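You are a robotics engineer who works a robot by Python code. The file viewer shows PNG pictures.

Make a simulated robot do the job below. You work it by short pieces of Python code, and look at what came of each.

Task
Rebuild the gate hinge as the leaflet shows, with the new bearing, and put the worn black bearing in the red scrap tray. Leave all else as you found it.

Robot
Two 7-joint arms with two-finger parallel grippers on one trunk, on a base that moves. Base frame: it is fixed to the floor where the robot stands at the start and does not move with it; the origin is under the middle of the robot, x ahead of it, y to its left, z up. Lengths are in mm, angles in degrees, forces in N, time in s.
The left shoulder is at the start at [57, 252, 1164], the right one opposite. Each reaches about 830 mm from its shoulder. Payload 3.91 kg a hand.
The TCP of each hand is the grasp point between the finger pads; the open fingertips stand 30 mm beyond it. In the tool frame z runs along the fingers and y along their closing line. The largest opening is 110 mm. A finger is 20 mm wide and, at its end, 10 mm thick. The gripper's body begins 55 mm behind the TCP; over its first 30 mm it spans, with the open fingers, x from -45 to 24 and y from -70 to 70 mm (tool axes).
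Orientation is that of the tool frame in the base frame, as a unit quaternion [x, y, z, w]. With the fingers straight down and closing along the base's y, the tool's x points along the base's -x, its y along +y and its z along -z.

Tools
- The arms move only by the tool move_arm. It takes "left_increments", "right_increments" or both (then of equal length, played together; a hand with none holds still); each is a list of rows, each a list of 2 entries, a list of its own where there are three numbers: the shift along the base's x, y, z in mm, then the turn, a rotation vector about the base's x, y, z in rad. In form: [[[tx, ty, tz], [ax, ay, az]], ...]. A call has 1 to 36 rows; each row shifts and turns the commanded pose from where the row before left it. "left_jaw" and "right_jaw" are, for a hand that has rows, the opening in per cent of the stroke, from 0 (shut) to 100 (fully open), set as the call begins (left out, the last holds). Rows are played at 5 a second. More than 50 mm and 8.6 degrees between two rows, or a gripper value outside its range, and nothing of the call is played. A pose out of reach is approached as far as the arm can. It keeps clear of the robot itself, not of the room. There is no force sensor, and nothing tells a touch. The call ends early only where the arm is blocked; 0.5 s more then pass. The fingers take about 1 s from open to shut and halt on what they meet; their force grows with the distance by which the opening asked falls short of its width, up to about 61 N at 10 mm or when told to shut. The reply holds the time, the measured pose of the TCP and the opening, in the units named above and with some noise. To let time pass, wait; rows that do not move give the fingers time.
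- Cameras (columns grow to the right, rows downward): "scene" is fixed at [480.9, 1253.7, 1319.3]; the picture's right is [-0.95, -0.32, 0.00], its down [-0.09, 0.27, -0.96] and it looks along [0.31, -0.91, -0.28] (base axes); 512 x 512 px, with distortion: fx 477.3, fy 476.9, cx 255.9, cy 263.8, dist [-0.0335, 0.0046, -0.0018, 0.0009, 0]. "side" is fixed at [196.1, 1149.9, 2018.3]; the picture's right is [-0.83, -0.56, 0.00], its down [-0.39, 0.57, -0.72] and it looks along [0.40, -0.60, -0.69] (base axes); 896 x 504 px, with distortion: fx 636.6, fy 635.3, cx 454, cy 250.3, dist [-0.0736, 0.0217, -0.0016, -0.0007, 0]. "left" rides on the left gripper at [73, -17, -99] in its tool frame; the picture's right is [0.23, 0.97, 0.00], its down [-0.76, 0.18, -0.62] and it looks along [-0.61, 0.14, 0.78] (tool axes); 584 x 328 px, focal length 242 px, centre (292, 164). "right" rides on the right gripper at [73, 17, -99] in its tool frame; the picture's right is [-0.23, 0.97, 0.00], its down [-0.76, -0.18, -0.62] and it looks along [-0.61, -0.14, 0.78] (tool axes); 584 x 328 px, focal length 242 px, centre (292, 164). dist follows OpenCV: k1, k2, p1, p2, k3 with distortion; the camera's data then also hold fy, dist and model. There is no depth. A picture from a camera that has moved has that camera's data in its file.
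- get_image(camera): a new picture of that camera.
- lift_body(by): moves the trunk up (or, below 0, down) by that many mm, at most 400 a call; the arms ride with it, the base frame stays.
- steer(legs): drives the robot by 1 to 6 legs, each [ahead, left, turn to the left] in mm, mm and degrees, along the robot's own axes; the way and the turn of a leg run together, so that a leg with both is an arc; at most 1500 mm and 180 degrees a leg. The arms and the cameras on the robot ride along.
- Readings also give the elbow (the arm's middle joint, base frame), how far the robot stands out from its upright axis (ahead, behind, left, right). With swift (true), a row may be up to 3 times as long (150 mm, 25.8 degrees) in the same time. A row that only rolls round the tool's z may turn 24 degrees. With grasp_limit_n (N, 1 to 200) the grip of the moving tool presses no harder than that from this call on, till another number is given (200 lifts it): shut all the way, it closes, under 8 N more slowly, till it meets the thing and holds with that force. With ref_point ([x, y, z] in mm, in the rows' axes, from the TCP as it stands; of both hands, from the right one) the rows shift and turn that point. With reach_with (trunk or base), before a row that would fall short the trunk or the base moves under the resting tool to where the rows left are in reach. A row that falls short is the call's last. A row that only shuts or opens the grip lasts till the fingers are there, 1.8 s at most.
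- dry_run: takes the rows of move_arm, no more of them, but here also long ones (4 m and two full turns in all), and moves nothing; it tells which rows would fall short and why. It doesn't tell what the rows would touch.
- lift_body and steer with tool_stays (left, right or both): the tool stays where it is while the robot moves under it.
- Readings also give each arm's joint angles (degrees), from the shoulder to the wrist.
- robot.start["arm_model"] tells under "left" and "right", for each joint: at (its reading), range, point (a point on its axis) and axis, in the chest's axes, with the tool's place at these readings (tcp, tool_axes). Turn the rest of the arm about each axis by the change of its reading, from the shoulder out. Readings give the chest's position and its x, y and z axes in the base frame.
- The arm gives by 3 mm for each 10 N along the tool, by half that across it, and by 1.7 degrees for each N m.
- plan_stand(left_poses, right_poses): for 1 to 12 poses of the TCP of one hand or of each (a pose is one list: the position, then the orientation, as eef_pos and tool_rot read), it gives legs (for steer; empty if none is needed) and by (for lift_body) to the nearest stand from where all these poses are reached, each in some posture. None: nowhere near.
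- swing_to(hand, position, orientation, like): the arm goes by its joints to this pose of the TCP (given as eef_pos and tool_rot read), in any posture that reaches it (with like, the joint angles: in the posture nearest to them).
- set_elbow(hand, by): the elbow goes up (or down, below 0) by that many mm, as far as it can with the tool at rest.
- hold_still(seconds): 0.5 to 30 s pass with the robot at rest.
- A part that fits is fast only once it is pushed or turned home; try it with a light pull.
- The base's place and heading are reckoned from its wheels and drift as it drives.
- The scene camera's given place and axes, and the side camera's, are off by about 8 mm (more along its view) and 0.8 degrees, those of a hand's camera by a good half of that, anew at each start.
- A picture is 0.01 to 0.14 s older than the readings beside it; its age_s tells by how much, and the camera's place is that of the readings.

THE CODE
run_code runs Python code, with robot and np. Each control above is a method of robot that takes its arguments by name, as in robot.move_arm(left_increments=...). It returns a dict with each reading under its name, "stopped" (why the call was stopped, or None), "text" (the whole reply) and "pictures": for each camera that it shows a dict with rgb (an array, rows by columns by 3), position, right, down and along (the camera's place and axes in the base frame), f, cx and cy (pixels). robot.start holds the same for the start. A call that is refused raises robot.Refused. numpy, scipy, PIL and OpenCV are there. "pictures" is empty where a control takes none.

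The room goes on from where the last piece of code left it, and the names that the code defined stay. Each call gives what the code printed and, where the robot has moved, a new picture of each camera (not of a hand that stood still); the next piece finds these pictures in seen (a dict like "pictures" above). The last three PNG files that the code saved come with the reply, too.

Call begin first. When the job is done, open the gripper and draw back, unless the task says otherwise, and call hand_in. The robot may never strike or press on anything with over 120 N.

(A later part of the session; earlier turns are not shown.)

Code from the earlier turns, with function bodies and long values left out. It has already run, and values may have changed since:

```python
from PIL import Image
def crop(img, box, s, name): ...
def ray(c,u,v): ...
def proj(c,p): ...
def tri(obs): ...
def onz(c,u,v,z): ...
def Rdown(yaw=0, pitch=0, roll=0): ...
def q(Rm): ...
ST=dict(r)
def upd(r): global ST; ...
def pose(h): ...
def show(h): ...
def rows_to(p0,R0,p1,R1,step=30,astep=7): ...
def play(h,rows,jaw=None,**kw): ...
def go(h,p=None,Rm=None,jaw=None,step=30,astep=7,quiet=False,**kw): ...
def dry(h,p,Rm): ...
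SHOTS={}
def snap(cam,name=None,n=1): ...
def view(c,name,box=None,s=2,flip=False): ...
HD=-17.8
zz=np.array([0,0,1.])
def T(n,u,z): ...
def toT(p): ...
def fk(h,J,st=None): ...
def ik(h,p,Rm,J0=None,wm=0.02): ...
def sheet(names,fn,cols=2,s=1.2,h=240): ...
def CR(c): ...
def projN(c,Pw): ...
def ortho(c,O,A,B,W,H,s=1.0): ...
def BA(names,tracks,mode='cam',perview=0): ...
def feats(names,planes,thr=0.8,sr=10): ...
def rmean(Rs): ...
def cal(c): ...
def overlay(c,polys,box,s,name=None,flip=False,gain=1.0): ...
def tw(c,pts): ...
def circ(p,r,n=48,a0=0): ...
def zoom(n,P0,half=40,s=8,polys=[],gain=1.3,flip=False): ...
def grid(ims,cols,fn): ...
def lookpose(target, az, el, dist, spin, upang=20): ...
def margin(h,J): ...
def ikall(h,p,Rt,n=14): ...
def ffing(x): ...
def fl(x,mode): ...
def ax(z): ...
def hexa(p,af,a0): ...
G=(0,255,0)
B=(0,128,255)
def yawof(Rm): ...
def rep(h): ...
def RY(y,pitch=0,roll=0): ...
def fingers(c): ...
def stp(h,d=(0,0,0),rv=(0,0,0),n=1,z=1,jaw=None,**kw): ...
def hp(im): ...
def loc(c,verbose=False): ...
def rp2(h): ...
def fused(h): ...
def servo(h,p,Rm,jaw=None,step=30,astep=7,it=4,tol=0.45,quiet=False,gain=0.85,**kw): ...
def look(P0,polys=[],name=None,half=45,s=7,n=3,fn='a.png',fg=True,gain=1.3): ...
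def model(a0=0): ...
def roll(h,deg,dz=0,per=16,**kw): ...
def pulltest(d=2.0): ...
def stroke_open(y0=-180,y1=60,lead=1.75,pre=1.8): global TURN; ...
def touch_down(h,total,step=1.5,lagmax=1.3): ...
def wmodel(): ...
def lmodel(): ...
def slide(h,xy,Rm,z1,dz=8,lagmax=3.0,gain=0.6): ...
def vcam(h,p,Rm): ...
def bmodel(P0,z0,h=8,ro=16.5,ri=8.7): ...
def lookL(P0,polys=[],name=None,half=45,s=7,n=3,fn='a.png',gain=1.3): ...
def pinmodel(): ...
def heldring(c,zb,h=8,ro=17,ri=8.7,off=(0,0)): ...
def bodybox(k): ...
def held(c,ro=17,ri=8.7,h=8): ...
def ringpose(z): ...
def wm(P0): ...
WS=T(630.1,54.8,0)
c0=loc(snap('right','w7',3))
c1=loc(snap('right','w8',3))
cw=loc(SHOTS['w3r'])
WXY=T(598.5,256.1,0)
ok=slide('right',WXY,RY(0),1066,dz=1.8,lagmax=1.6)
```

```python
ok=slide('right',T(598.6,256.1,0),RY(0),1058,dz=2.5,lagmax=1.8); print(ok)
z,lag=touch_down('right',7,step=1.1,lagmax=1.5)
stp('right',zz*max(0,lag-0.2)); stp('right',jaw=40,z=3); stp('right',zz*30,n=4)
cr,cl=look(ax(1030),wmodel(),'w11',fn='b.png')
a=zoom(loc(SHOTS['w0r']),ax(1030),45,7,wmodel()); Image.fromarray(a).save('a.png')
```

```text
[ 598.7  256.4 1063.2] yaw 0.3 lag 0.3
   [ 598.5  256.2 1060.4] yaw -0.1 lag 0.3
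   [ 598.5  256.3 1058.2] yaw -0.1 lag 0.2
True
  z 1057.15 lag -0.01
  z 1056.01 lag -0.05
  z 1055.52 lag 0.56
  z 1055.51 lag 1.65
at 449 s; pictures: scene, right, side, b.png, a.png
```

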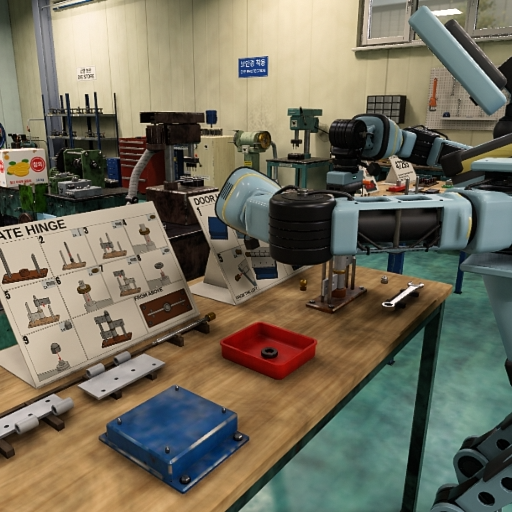

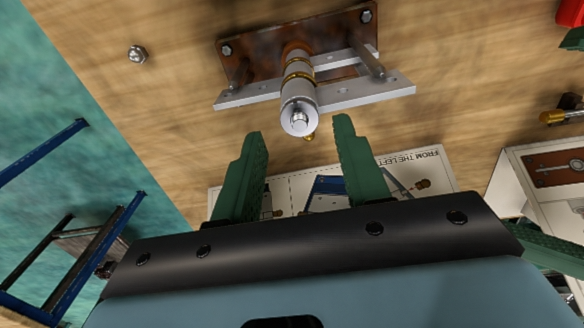

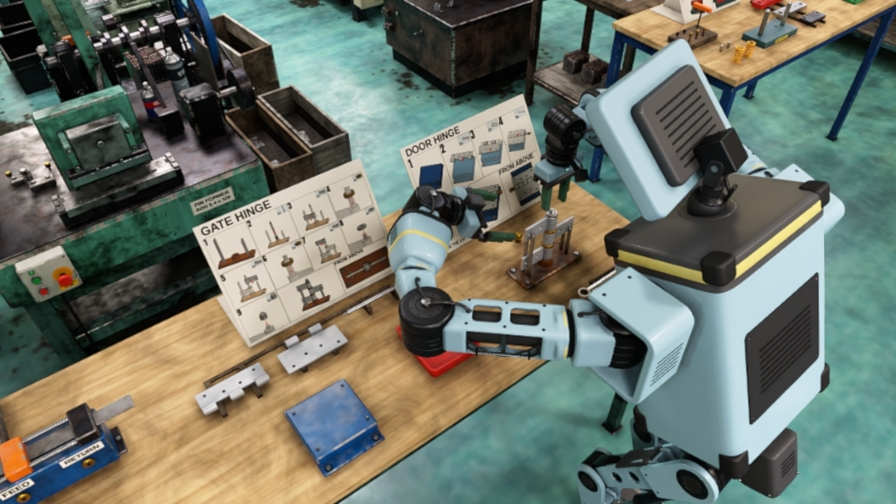

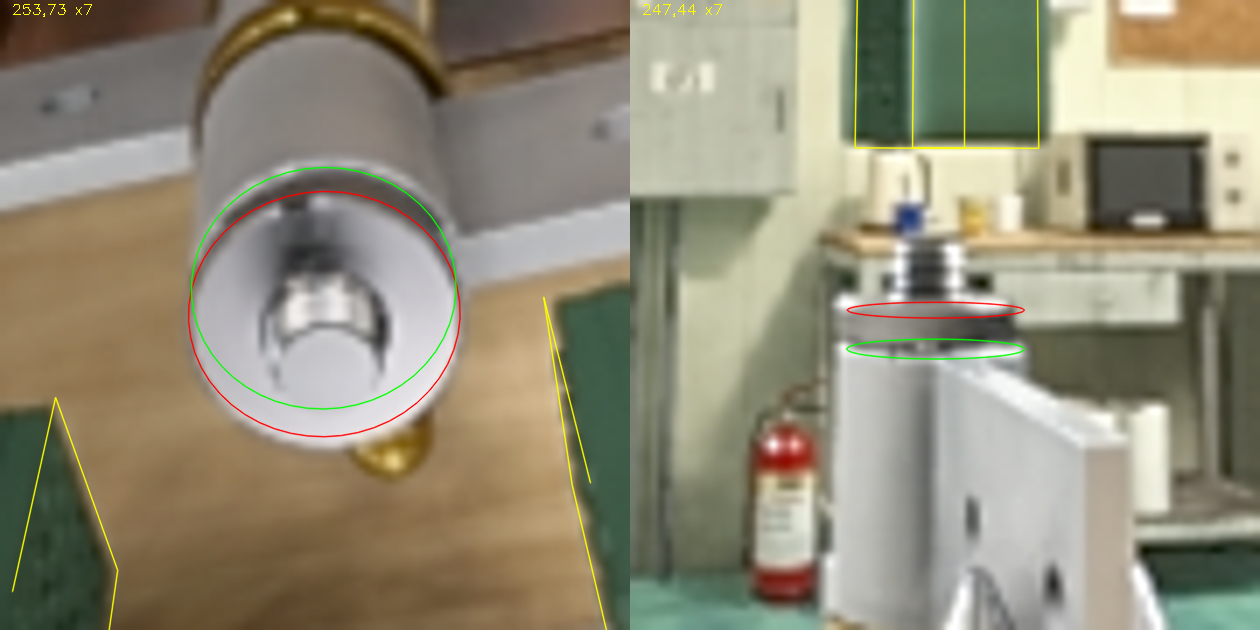

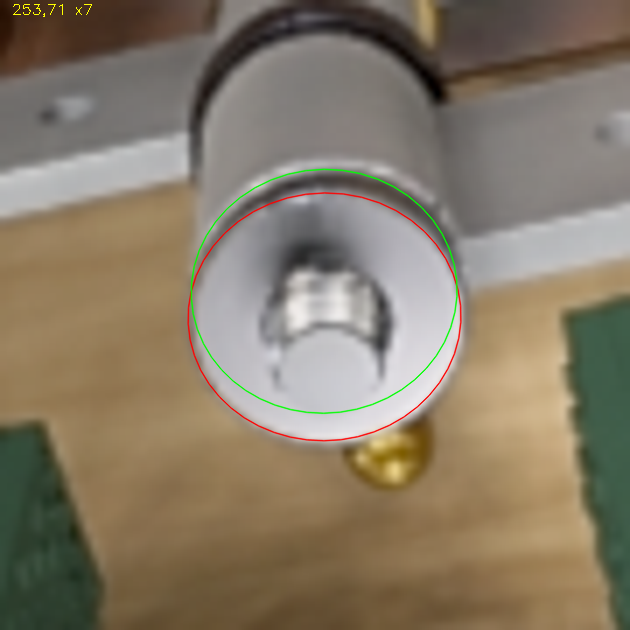

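```python
NP_=T(549.8,53.8,0)
go('right',ax(1105),RY(0)); go('right',NP_+zz*1105,RY(0),jaw=28,step=25)
go('right',NP_+zz*960,RY(0),step=25); c1=loc(snap('right','u0',3))
servo('right',NP_+zz*910,RY(0),step=15,it=2,tol=0.8); c2=loc(snap('right','u1',3)); print(c1['nloc'],c2['nloc'])
def nm(P0,zb=849.5,a0=0): return [(hexa(P0+zz*(zb+12),19,HD+a0),B),(hexa(P0+zz*zb,19,HD+a0),G)]
grid([zoom(k,NP_+zz*858,28,10,nm(NP_),gain=1.7) for k in (c1,c2)],2,'a.png')
```

```text
right t 450.1 [ 649.2   61.1 1106.9] yaw -17.8 z [-0.001  0.006 -1.   ] w 44.3 J [ 128.   12.  -84.   91.  -76.   98. -100.]
right t 452.7 [ 539.  -118.8 1102.8] yaw -17.7 z [ 0.  0. -1.] w 32.6 J [ 128.   49.  -82.  119.  -73.  102. -108.]
right t 454.5 [ 543.3 -115.5  960.3] yaw -17.7 z [ 0.002 -0.    -1.   ] w 32.6 J [ 113.   50.  -92.  123.  -92.   88. -107.]
right t 456.9 T [549.99  54.59 910.6 ] yaw 0.01 tilt [-0.06 -0.02] w 32.6 J [ 107   49  -94  122  -99   84 -107]
46 14
at 457 s; pictures: scene, right, side, a.png
```

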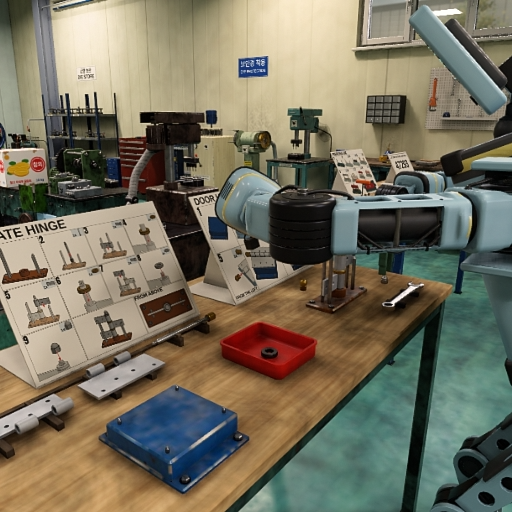

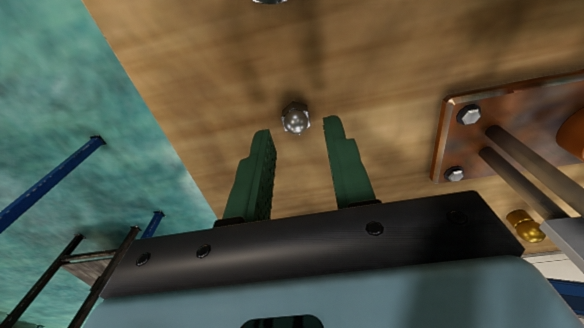

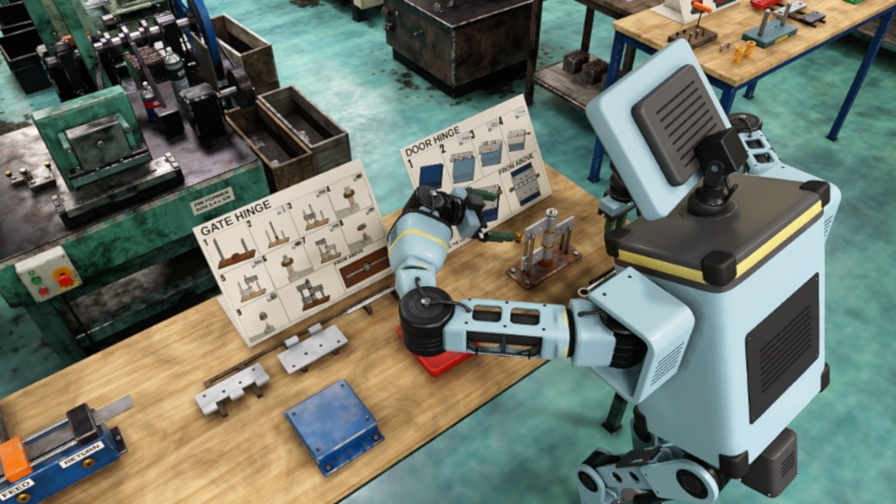

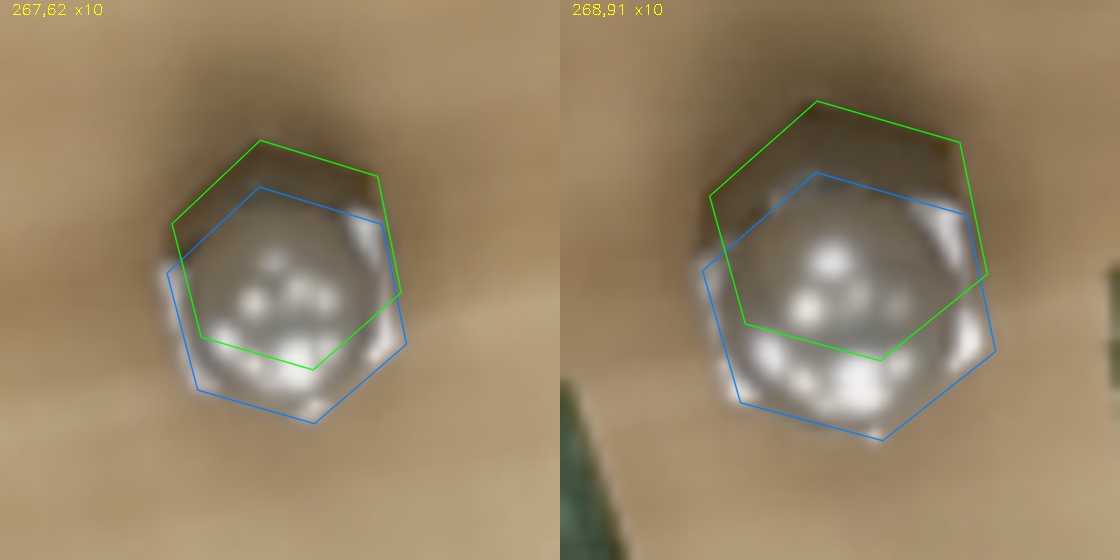

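```python
NP_=T(549.5,53.3,0)
servo('right',NP_+zz*882.6,RY(0),step=8,it=4,tol=0.6)
stp('right',jaw=13,z=6,grasp_limit_n=5); rep('right')
if ST['right_width']>16.5:
    stp('right',z=2,grasp_limit_n=20); stp('right',jaw=5,z=3,grasp_limit_n=45); NG=fused('right'); rep('right')
    stp('right',zz*8,n=3); rep('right')
c1=loc(snap('right','u2',3)); c0=loc(SHOTS['p0r'])
def hn(k,zb=32.8): return [(tw(k,hexa([0,0,zb-12],19,0)),B),(tw(k,hexa([0,0,zb],19,0)),G)]
grid([zoom(k,tw(k,[0,0,22]),28,10,hn(k),gain=1.6) for k in (c1,c0)],2,'a.png')
```

```text
right t 461.7 T [549.71  53.09 881.28] yaw 0.01 tilt [-0.12  0.02] w 31.1 J [ 106   49  -97  121 -102   81 -107]
right t 464.1 T [549.72  53.08 881.33] yaw 0.02 tilt [-0.11  0.01] w 19.0 J [ 106   49  -97  121 -102   81 -107]
right t 466.0 T [549.71  53.08 881.33] yaw 0.02 tilt [-0.16 -0.06] w 18.0 J [ 106   49  -97  121 -102   81 -107]
right t 466.9 T [549.09  53.05 890.23] yaw 0.02 tilt [-0.08 -0.01] w 18.0 J [ 106   49  -97  121 -101   82 -107]
at 467 s; pictures: scene, right, side, a.png
```

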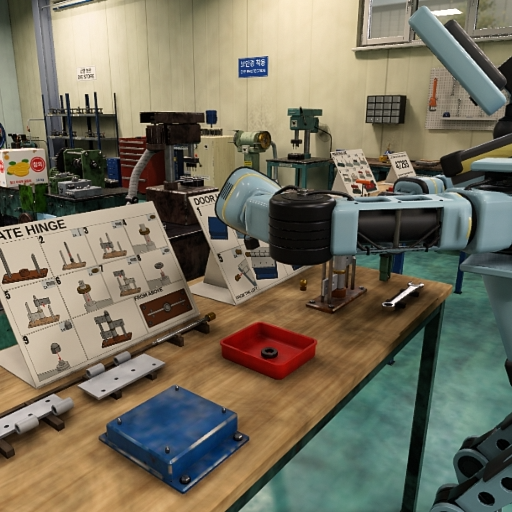

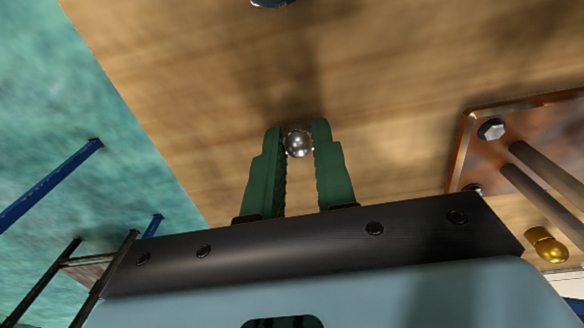

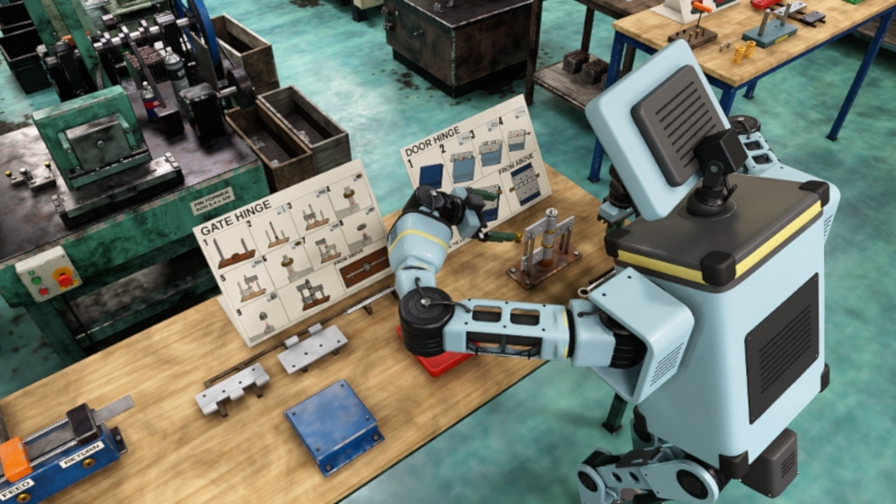

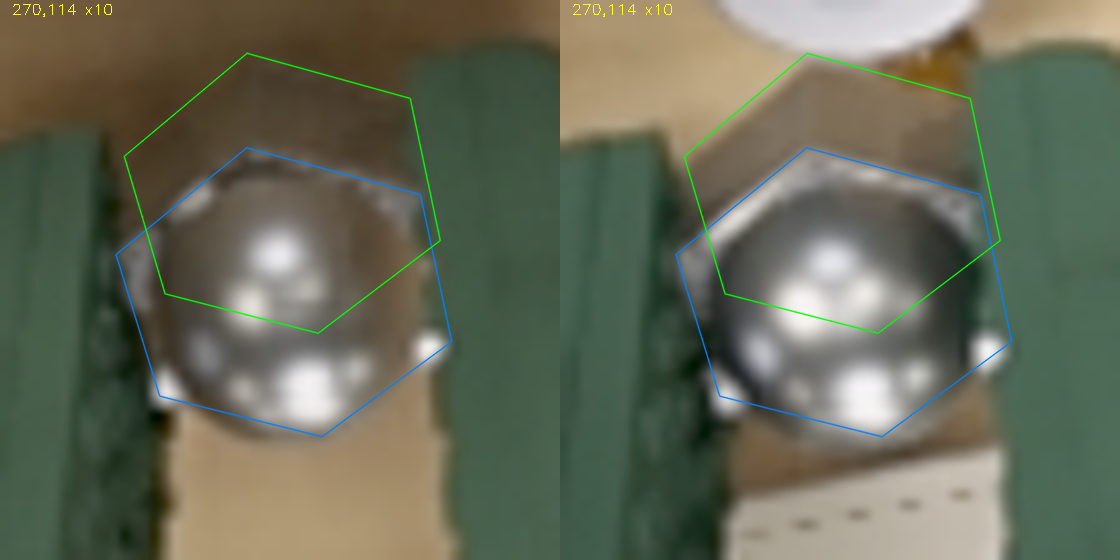

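```python
go('right',NP_+zz*1105,RY(0),step=20); go('right',ax(1100),RY(20),step=20)
NXY=T(599.1,256.1,0)
servo('right',NXY+zz*1076.5,RY(60),step=6,tol=0.4,it=5)
cr,cl=look(ax(1042),[(circ(ax(1040.5),5),(255,0,255)),circ(ax(1029.5),14.3)],'u3',fn='b.png',half=32,s=10)
```

```text
right t 469.6 [ 540.6 -119.1 1106.4] yaw -17.7 z [-0.002  0.    -1.   ] w 18.0 J [ 129.   48.  -83.  118.  -72.  101. -108.]
right t 472.4 [ 646.8   63.2 1099.7] yaw 1.8 z [ 0.002  0.002 -1.   ] w 18.0 J [ 126.   12.  -83.   92.  -78.   99. -119.]
right t 476.1 T [ 599.2  255.8 1076.1] yaw 59.99 tilt [ 0.   -0.16] w 18.0 J [ 123   13  -84   93  -81   98 -159]
at 476 s; pictures: scene, right, side, b.png
```

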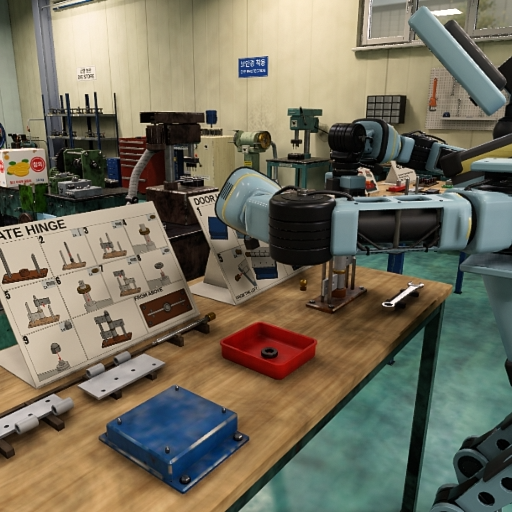

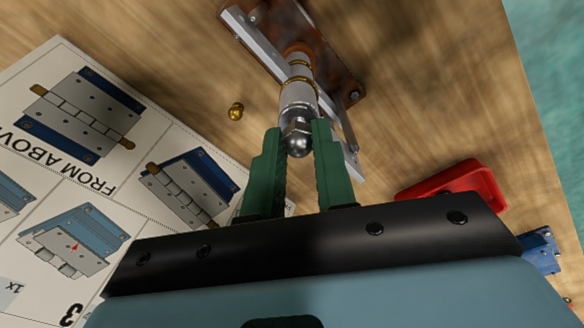

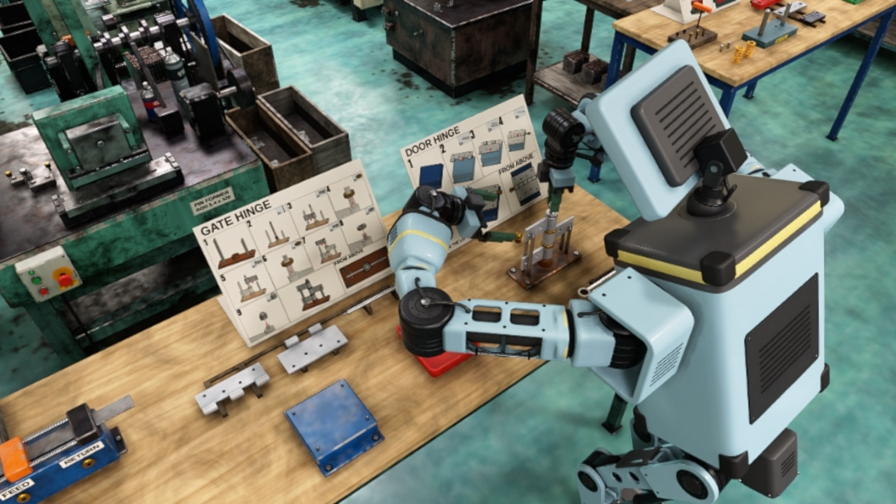

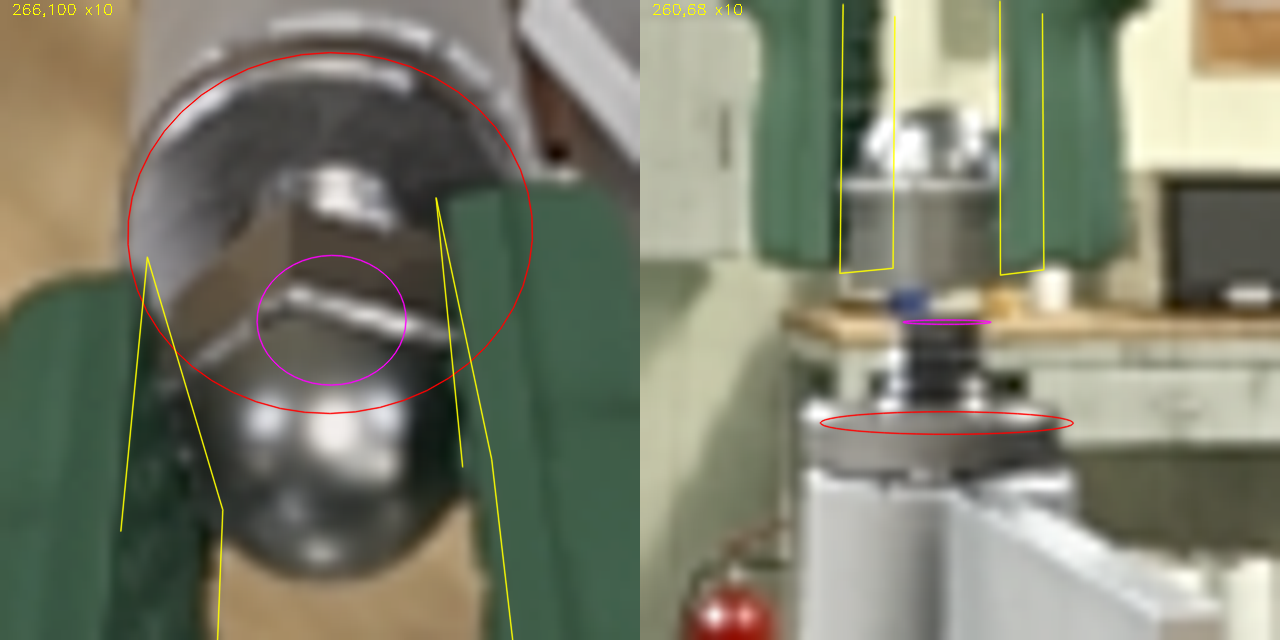

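```python
z,lag=touch_down('right',11,step=1.2,lagmax=1.6); rep('right')
cr,cl=look(ax(1040),[(circ(ax(1040.5),5),(255,0,255)),circ(ax(1029.5),14.3)],'u4',fn='b.png',half=32,s=10)
```

```text
z 1075.09 lag 0.16
  z 1073.87 lag 0.14
  z 1073.20 lag 0.67
  z 1072.18 lag 0.85
  z 1070.08 lag -0.05
  z 1070.08 lag 1.15
  z 1070.01 lag 2.28
right t 480.0 T [ 599.16  256.38 1070.02] yaw 60.00 tilt [-0.   -0.17] w 18.0 J [ 123   13  -84   93  -81   97 -159]
at 480 s; pictures: scene, right, side, b.png
```

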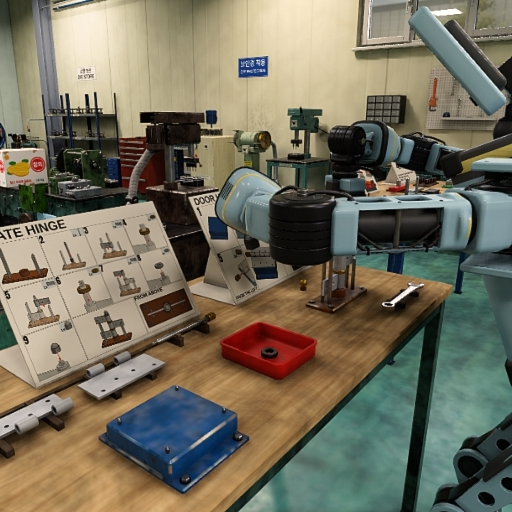

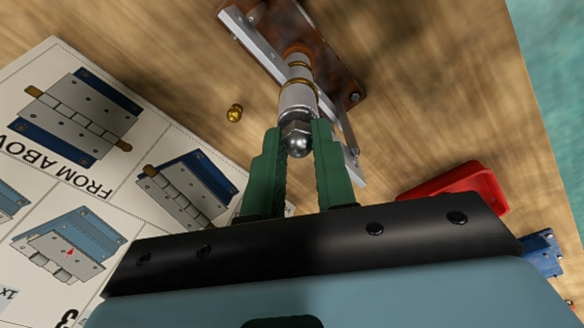

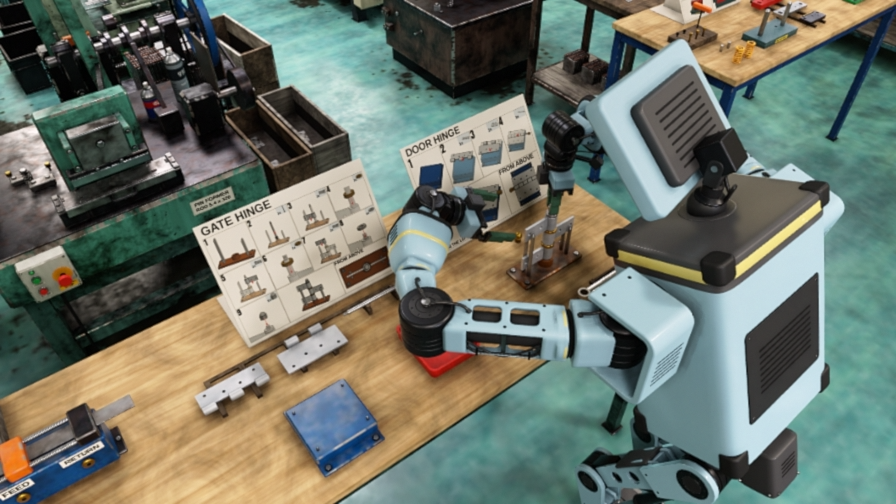

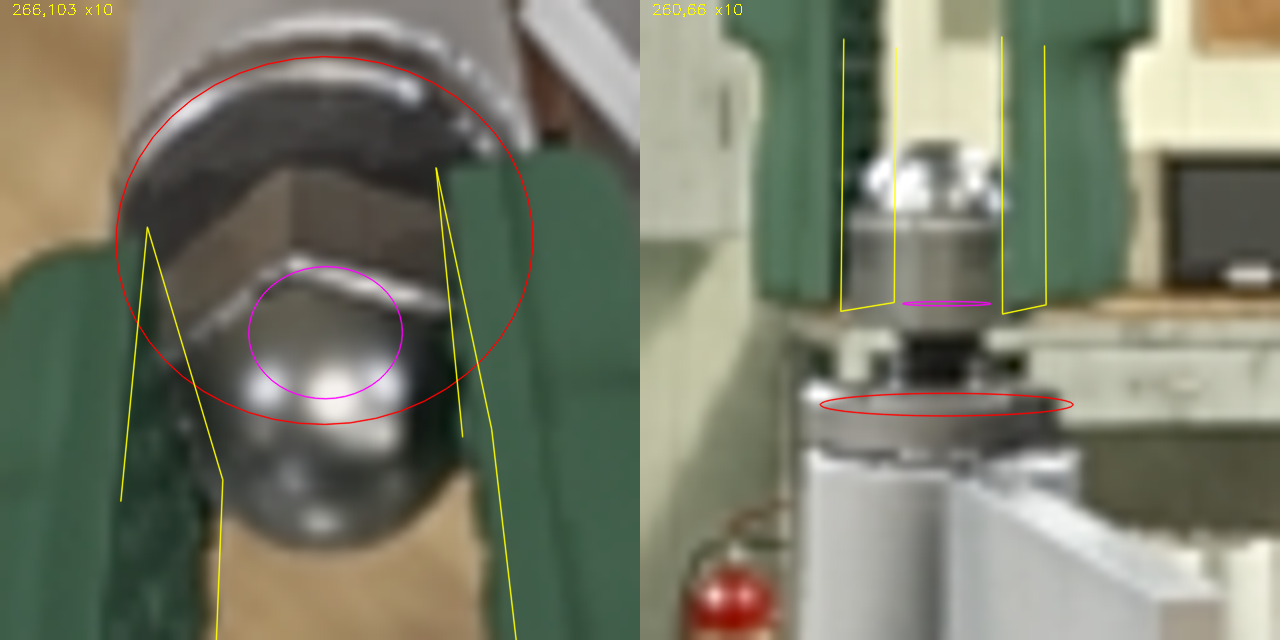

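```python
TIN=0; z0=fused('right')[0][2]
stp('right',zz*0.5,jaw=0,grasp_limit_n=200)
for i in range(6):
    r=roll('right',-40,dz=-1.75*40/360,per=10); TIN+=40
    p,Rm=fused('right'); print(TIN,toT(p),'yaw %.1f'%yawof(Rm),'dz %.2f exp %.2f'%(p[2]-z0,-1.75*TIN/360),ST['right_width'])
    if r['stopped']: break
stp('right',zz*1.8); f=pulltest(2.0); stp('right',zz*-2.0)
```

```text
40 [ 598.6  256.9 1069.9] yaw 20.0 dz -0.18 exp -0.19 17.9
80 [ 598.9  256.7 1069.7] yaw -20.4 dz -0.35 exp -0.39 17.9
120 [ 598.5  256.8 1069.4] yaw -60.0 dz -0.64 exp -0.58 17.9
160 [ 599.4  257.  1069.3] yaw -100.2 dz -0.70 exp -0.78 17.9
200 [ 598.9  256.5 1069.1] yaw -140.3 dz -0.97 exp -0.97 17.9
240 [ 599.3  256.7 1068.8] yaw 179.8 dz -1.20 exp -1.17 17.9
pull: z0 1068.85 z1 1068.84 followed -0.01 of 2.0
at 489 s; pictures: scene, right, side
```

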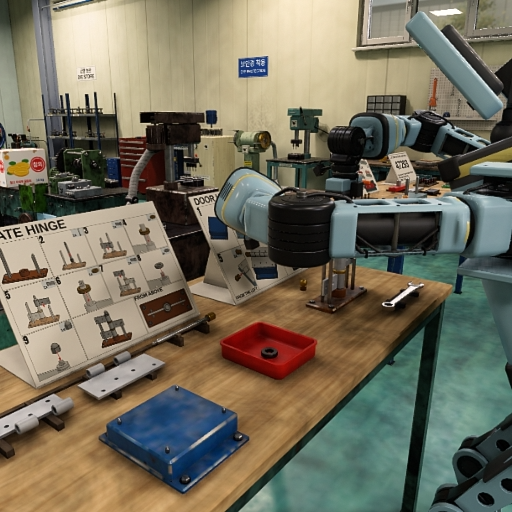

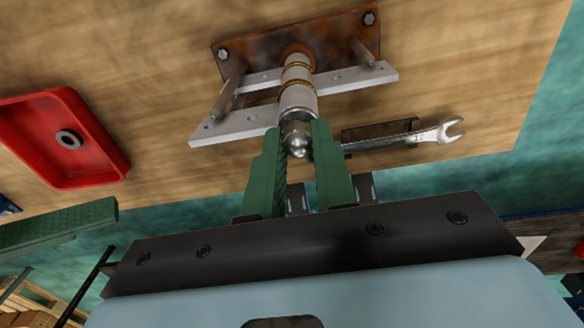

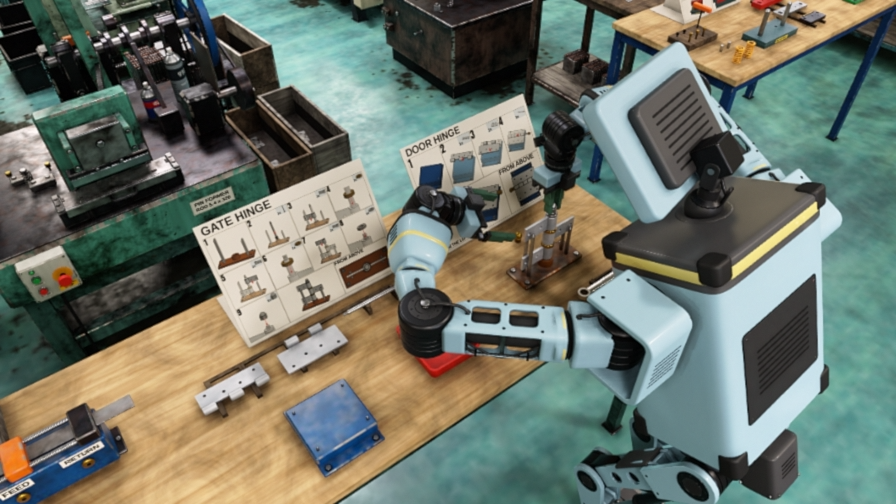

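```python
ZS=z0
def stroke_in(y0=60,y1=-180,k=4,lead=1.75,zoff=0.0):
    global TIN
    stp('right',jaw=32,z=2)
    y=yawof(fused('right')[1]); y=y-360 if y>100 else y
    roll('right',y0-y,per=20)
    servo('right',T(599.1,256.2,max(1062.3,ZS-lead*TIN/360+zoff)),RY(y0),tol=0.6,quiet=True)
    stp('right',jaw=0,z=3); p0,R0=fused('right'); w0=ST['right_width']; ya=yawof(R0); T0=TIN; print('grip',toT(p0),w0)
    for i in range(k):
        d=(y1-y0)/k; r=roll('right',d,dz=lead*d/360,per=12); TIN-=d
        p,Rm=fused('right'); lag=(yawof(Rm)-(ya-(TIN-T0))+180)%360-180
        print('  in',TIN,toT(p),'yaw lag %.1f'%lag,'dz err %.2f'%(p[2]-p0[2]+lead*(TIN-T0)/360),'w',ST['right_width'])
        if r['stopped'] or lag>1.3 or ST['right_width']>w0+0.3: return True
    return False
for s_ in range(4):
    if stroke_in(): break
cr,cl=look(ax(1035),model(60),'u5',fn='b.png')
```

```text
grip [ 599.   256.4 1069.2] 17.8
  in 300.0 [ 598.5  256.5 1068.9] yaw lag -0.3 dz err -0.06 w 17.7
  in 360.0 [ 599.   256.9 1068.7] yaw lag -0.2 dz err 0.06 w 17.8
  in 420.0 [ 599.2  256.8 1068.4] yaw lag -0.2 dz err 0.10 w 17.8
  in 480.0 [ 599.4  256.4 1068. ] yaw lag -0.3 dz err -0.06 w 17.8
grip [ 599.6  256.6 1067.7] 17.9
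  in 540.0 [ 599.7  256.6 1067.4] yaw lag -0.0 dz err -0.01 w 17.9
  in 600.0 [ 599.4  255.9 1067.3] yaw lag -0.0 dz err 0.17 w 17.9
  in 660.0 [ 599.4  256.7 1066.9] yaw lag 0.1 dz err 0.09 w 17.9
  in 720.0 [ 598.8  256.6 1066.4] yaw lag 0.2 dz err -0.12 w 17.9
grip [ 599.3  255.7 1066.6] 17.8
  in 780.0 [ 598.8  256.4 1066.2] yaw lag -0.1 dz err -0.09 w 17.8
  in 840.0 [ 598.9  256.4 1066.2] yaw lag 0.1 dz err 0.15 w 17.8
  in 900.0 [ 599.1  256.7 1065.8] yaw lag 0.0 dz err 0.05 w 17.8
  in 960.0 [ 599.   256.7 1065.3] yaw lag 0.1 dz err -0.11 w 17.8
grip [ 599.4  256.4 1065.3] 17.9
  in 1020.0 [ 599.2  256.3 1064.9] yaw lag -0.0 dz err -0.05 w 17.9
  in 1080.0 [ 599.   255.8 1064.8] yaw lag -0.1 dz err 0.15 w 17.9
  in 1140.0 [ 599.6  256.4 1064.6] yaw lag -0.1 dz err 0.15 w 17.9
  in 1200.0 [ 599.4  256.5 1064.1] yaw lag -0.1 dz err -0.05 w 17.9
at 538 s; pictures: scene, right, side, b.png
```

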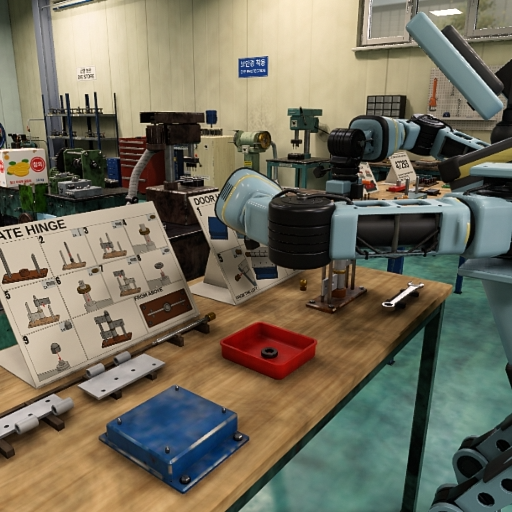

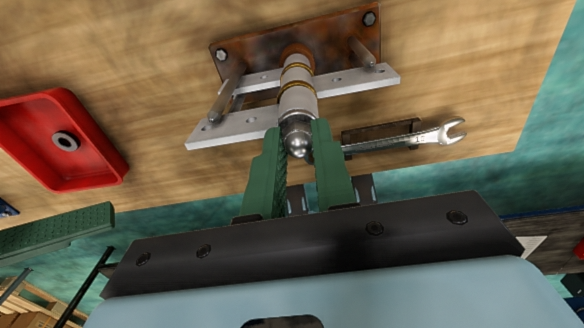

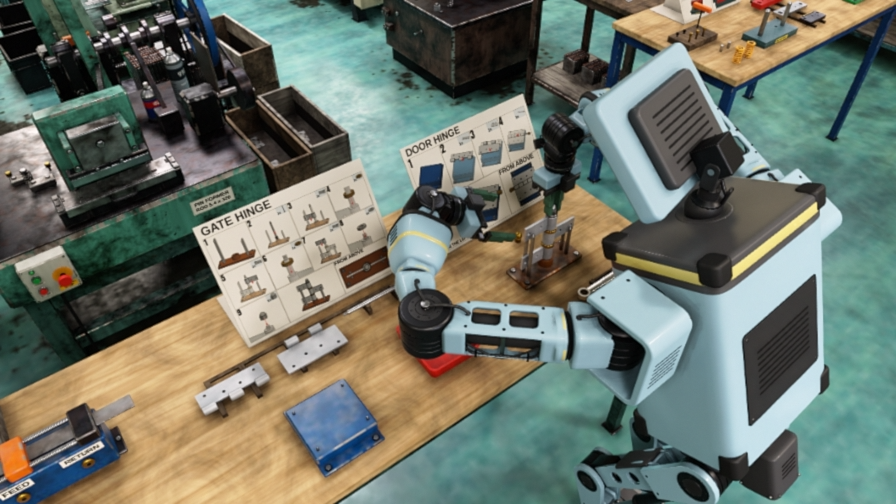

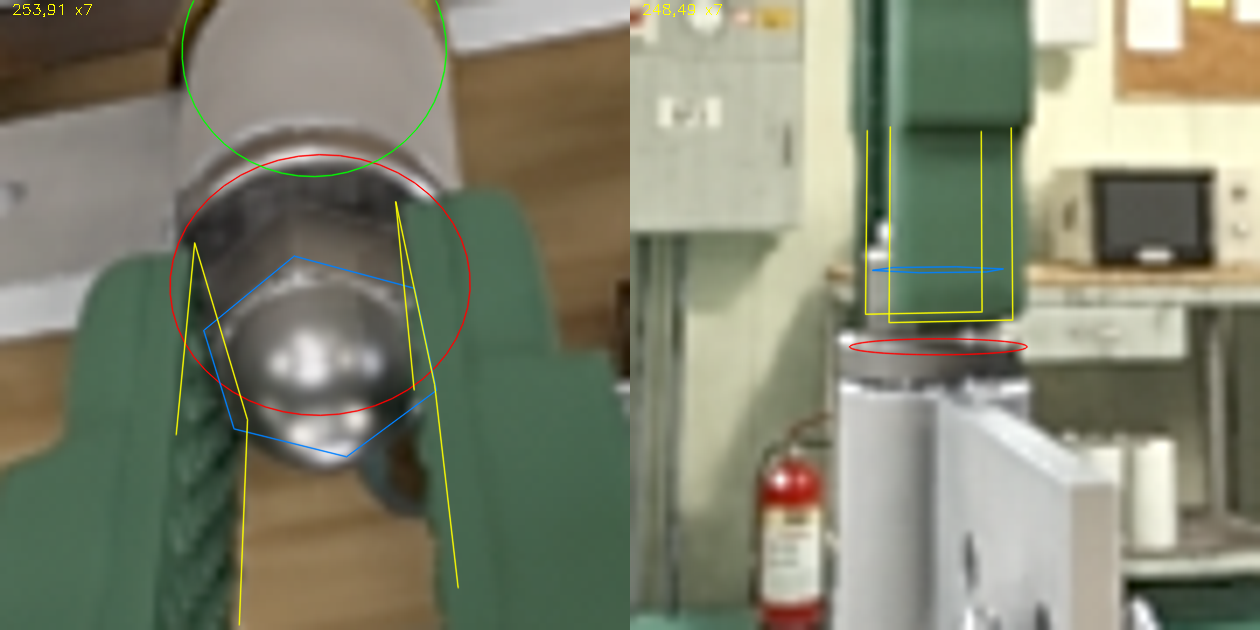

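```python
tight=stroke_in(k=20)
if not tight: tight=stroke_in(k=40,zoff=0.6)
print(tight,TIN)
cr,cl=look(ax(1035),model(60),'u6',fn='b.png')
```

```text
grip [ 599.1  256.  1064.4] 17.7
  in 1212.0 [ 598.9  255.9 1064.4] yaw lag -0.0 dz err 0.02 w 17.7
  in 1224.0 [ 598.9  256.2 1064.2] yaw lag -0.2 dz err -0.06 w 17.7
  in 1236.0 [ 598.3  256.  1064.2] yaw lag -0.1 dz err -0.09 w 17.7
  in 1248.0 [ 598.7  255.8 1064.2] yaw lag 0.1 dz err 0.01 w 17.7
  in 1260.0 [ 598.4  256.5 1064.1] yaw lag -0.2 dz err 0.01 w 17.7
  in 1272.0 [ 598.8  256.3 1064.1] yaw lag -0.1 dz err 0.06 w 17.7
  in 1284.0 [ 598.6  256.3 1064.1] yaw lag -0.0 dz err 0.10 w 17.7
  in 1296.0 [ 598.9  256.7 1064. ] yaw lag -0.4 dz err 0.08 w 17.7
  in 1308.0 [ 598.9  256.3 1064. ] yaw lag -0.2 dz err 0.10 w 17.7
  in 1320.0 [ 598.5  256.2 1064. ] yaw lag -0.2 dz err 0.13 w 17.7
  in 1332.0 [ 598.6  256.3 1064. ] yaw lag 0.1 dz err 0.18 w 17.7
  in 1344.0 [ 598.6  256.3 1064. ] yaw lag -0.3 dz err 0.24 w 17.7
  in 1356.0 [ 599.   256.4 1063.8] yaw lag 0.0 dz err 0.13 w 17.7
  in 1368.0 [ 599.5  257.2 1063.6] yaw lag -0.4 dz err 0.03 w 17.7
  in 1380.0 [ 598.9  256.2 1063.7] yaw lag -0.2 dz err 0.13 w 17.7
  in 1392.0 [ 598.7  256.1 1063.6] yaw lag 0.1 dz err 0.08 w 17.7
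  in 1404.0 [ 598.8  256.3 1063.5] yaw lag -0.1 dz err 0.05 w 17.7
  in 1416.0 [ 599.   256.3 1063.4] yaw lag 0.2 dz err 0.04 w 17.7
  in 1428.0 [ 599.1  256.2 1063.4] yaw lag 0.3 dz err 0.08 w 17.7
  in 1440.0 [ 599.4  256.5 1063.4] yaw lag 0.1 dz err 0.14 w 17.7
grip [ 599.4  256.3 1063.2] 17.8
  in 1446.0 [ 599.1  256.2 1063.2] yaw lag 0.9 dz err 0.04 w 17.8
  in 1452.0 [ 599.1  256.3 1063.2] yaw lag 0.8 dz err 0.02 w 17.8
  in 1458.0 [ 598.9  256.2 1063.3] yaw lag 0.9 dz err 0.12 w 17.8
  in 1464.0 [ 599.1  256.3 1063.2] yaw lag 0.9 dz err 0.09 w 17.8
  in 1470.0 [ 599.   256.3 1063.1] yaw lag 0.8 dz err 0.05 w 17.8
  in 1476.0 [ 599.   256.2 1063.1] yaw lag 1.4 dz err 0.06 w 17.8
True 1476.0
at 567 s; pictures: scene, right, side, b.png
```

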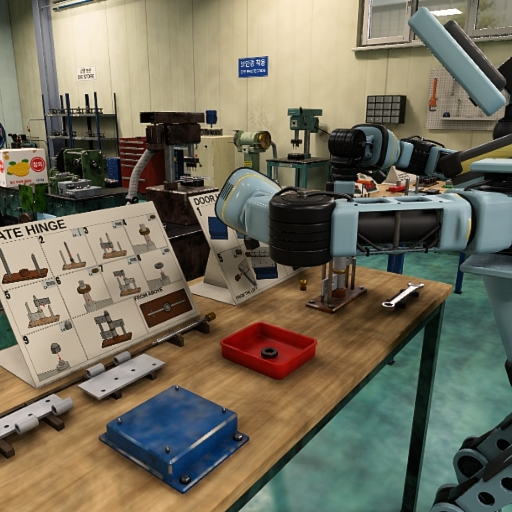

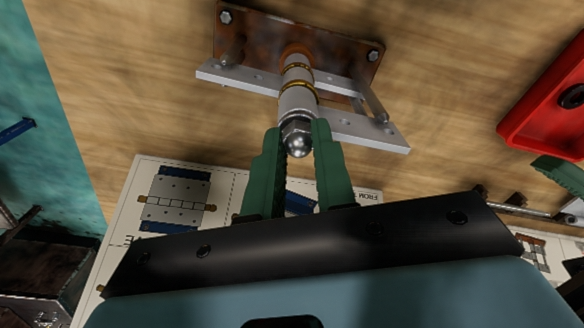

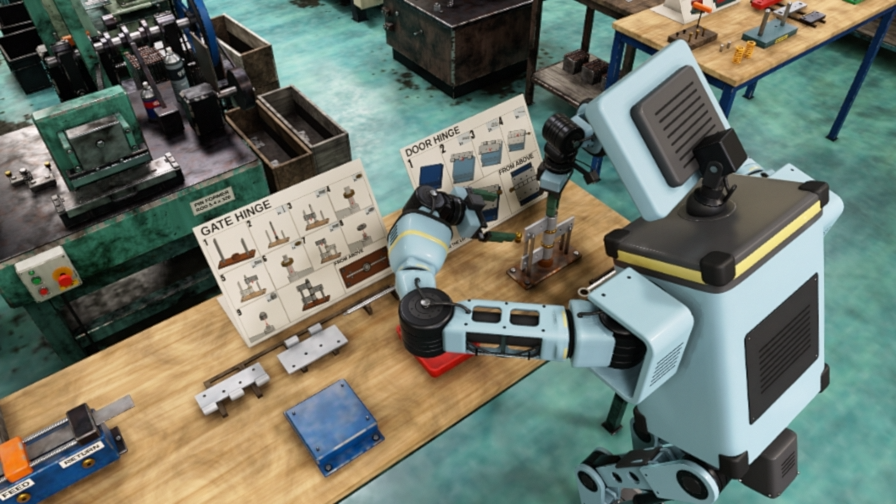

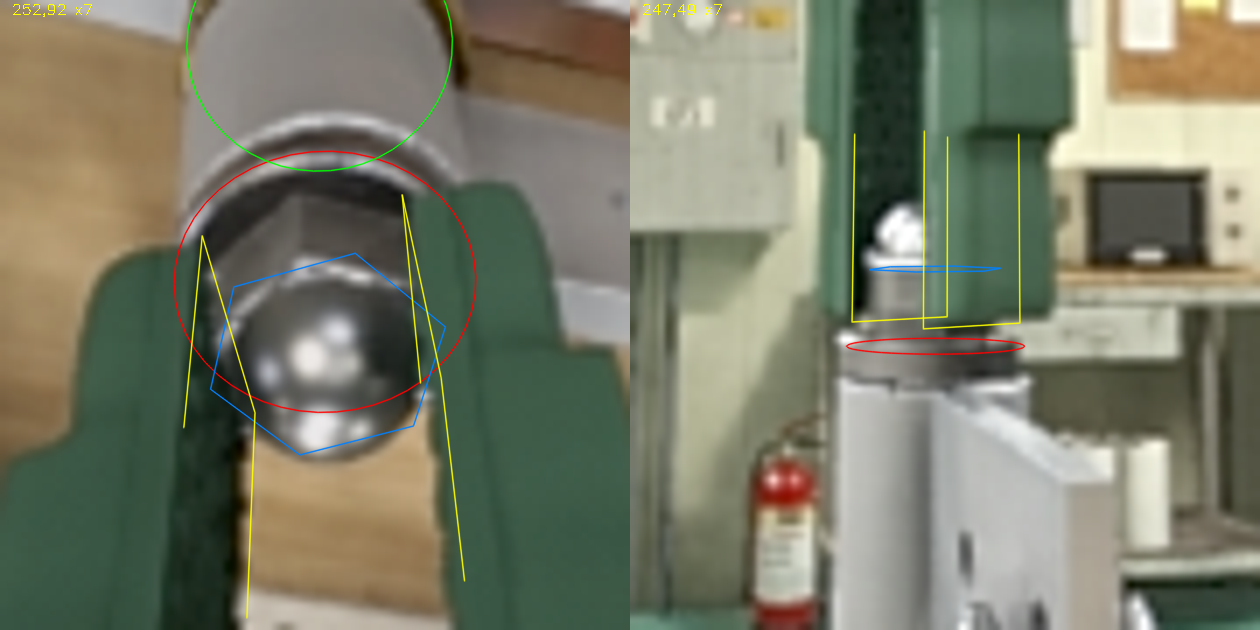

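```python
ycmd=yawof(fused('right')[1])-1.4
def snug(n,step=3,lagmax=3.0,wmax=18.25):
    global ycmd,TIN
    for i in range(n):
        r=stp('right',rv=(0,0,-np.radians(step)),n=1,z=1); ycmd-=step; TIN+=step
        p,Rm=fused('right'); y=yawof(Rm); print(TIN,'yaw %.2f lag %.2f'%(y,y-ycmd),toT(p),'w',ST['right_width'])
        if r['stopped'] or y-ycmd>lagmax or ST['right_width']>wmax: return True
    return False
print(snug(16))
cr,cl=look(ax(1035),model(60),'u7',fn='b.png')
```

```text
1479.0 yaw 22.00 lag 1.04 [ 598.9  256.3 1063.1] w 17.8
1482.0 yaw 19.29 lag 1.34 [ 598.8  256.3 1063.1] w 17.8
1485.0 yaw 16.08 lag 1.13 [ 598.8  256.4 1063.1] w 17.8
1488.0 yaw 13.33 lag 1.37 [ 598.8  256.5 1063.2] w 17.8
1491.0 yaw 10.43 lag 1.48 [ 598.8  256.5 1063.2] w 17.8
1494.0 yaw 7.57 lag 1.61 [ 598.8  256.4 1063. ] w 17.8
1497.0 yaw 4.36 lag 1.40 [ 598.7  256.4 1063.1] w 18.1
1500.0 yaw 1.72 lag 1.77 [ 598.6  256.4 1063.1] w 18.1
1503.0 yaw -2.14 lag 0.90 [ 598.8  256.5 1063.2] w 18.1
1506.0 yaw -4.34 lag 1.70 [ 598.7  256.6 1063. ] w 18.1
1509.0 yaw -7.53 lag 1.52 [ 599.   256.5 1063.2] w 18.1
1512.0 yaw -10.39 lag 1.65 [ 598.8  256.5 1063.1] w 17.7
1515.0 yaw -13.26 lag 1.79 [ 598.6  256.5 1063.2] w 17.7
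1518.0 yaw -16.42 lag 1.62 [ 598.5  256.5 1063.2] w 17.7
1521.0 yaw -19.15 lag 1.89 [ 598.7  256.4 1063.2] w 17.8
1524.0 yaw -22.01 lag 2.04 [ 599.   256.4 1063.3] w 18.3
True
at 576 s; pictures: scene, right, side, b.png
```

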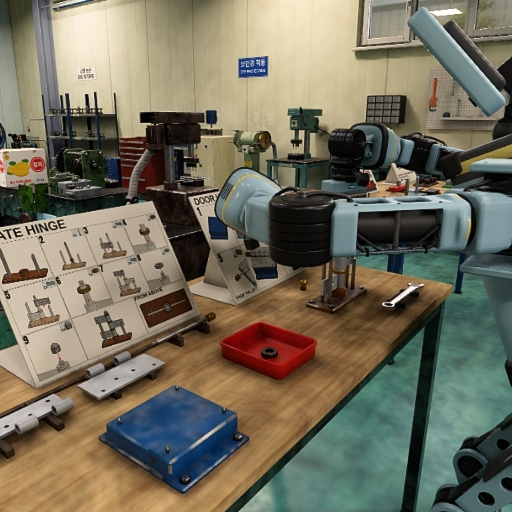

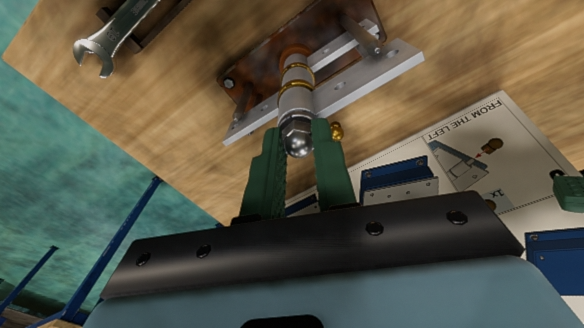

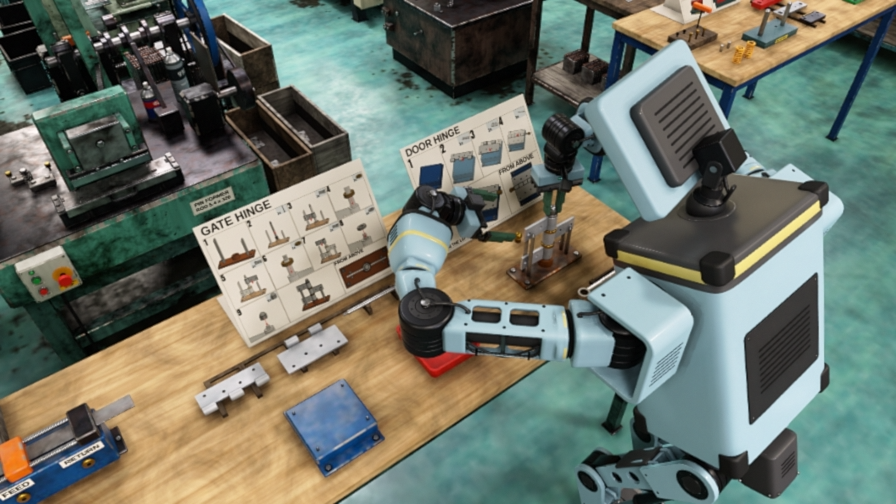

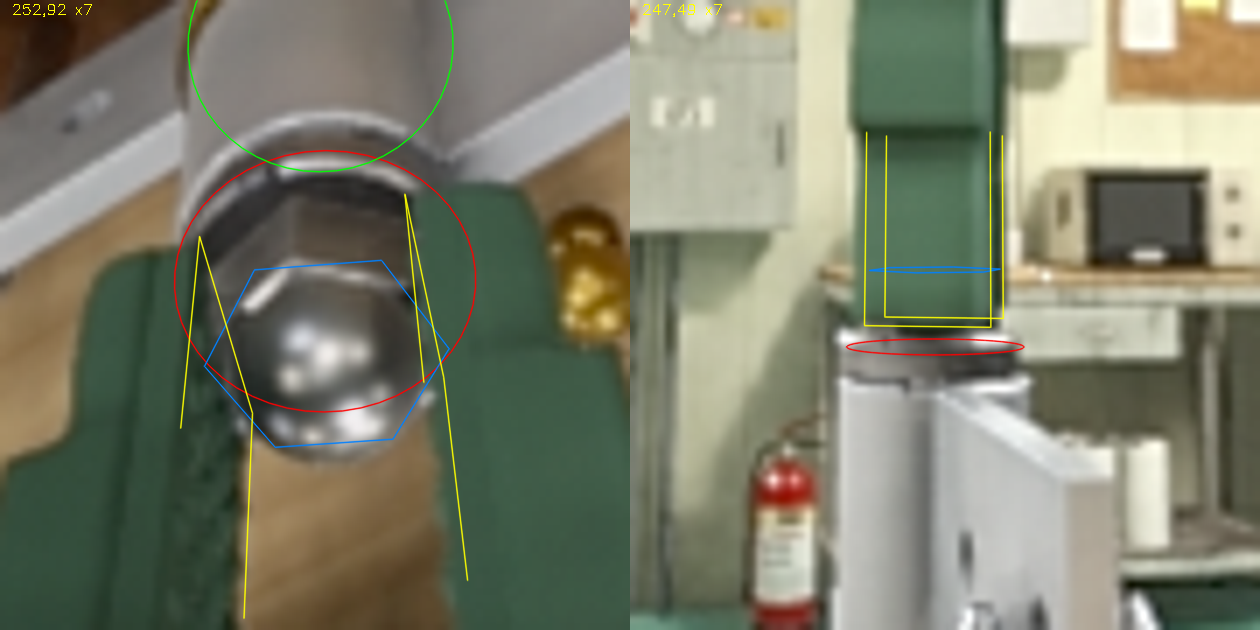

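```python
print(snug(6,step=2.5,lagmax=3.5,wmax=18.9))
cr,cl=look(ax(1035),model(-22),'u8',fn='b.png')
```

```text
1526.5 yaw -24.83 lag 1.71 [ 598.9  256.5 1063.3] w 18.4
1529.0 yaw -27.20 lag 1.85 [ 598.9  256.4 1063.3] w 18.5
1531.5 yaw -29.68 lag 1.87 [ 598.8  256.5 1063.4] w 18.9
1534.0 yaw -32.44 lag 1.61 [ 598.8  256.5 1063.4] w 19.2
True
at 578 s; pictures: scene, right, side, b.png
```

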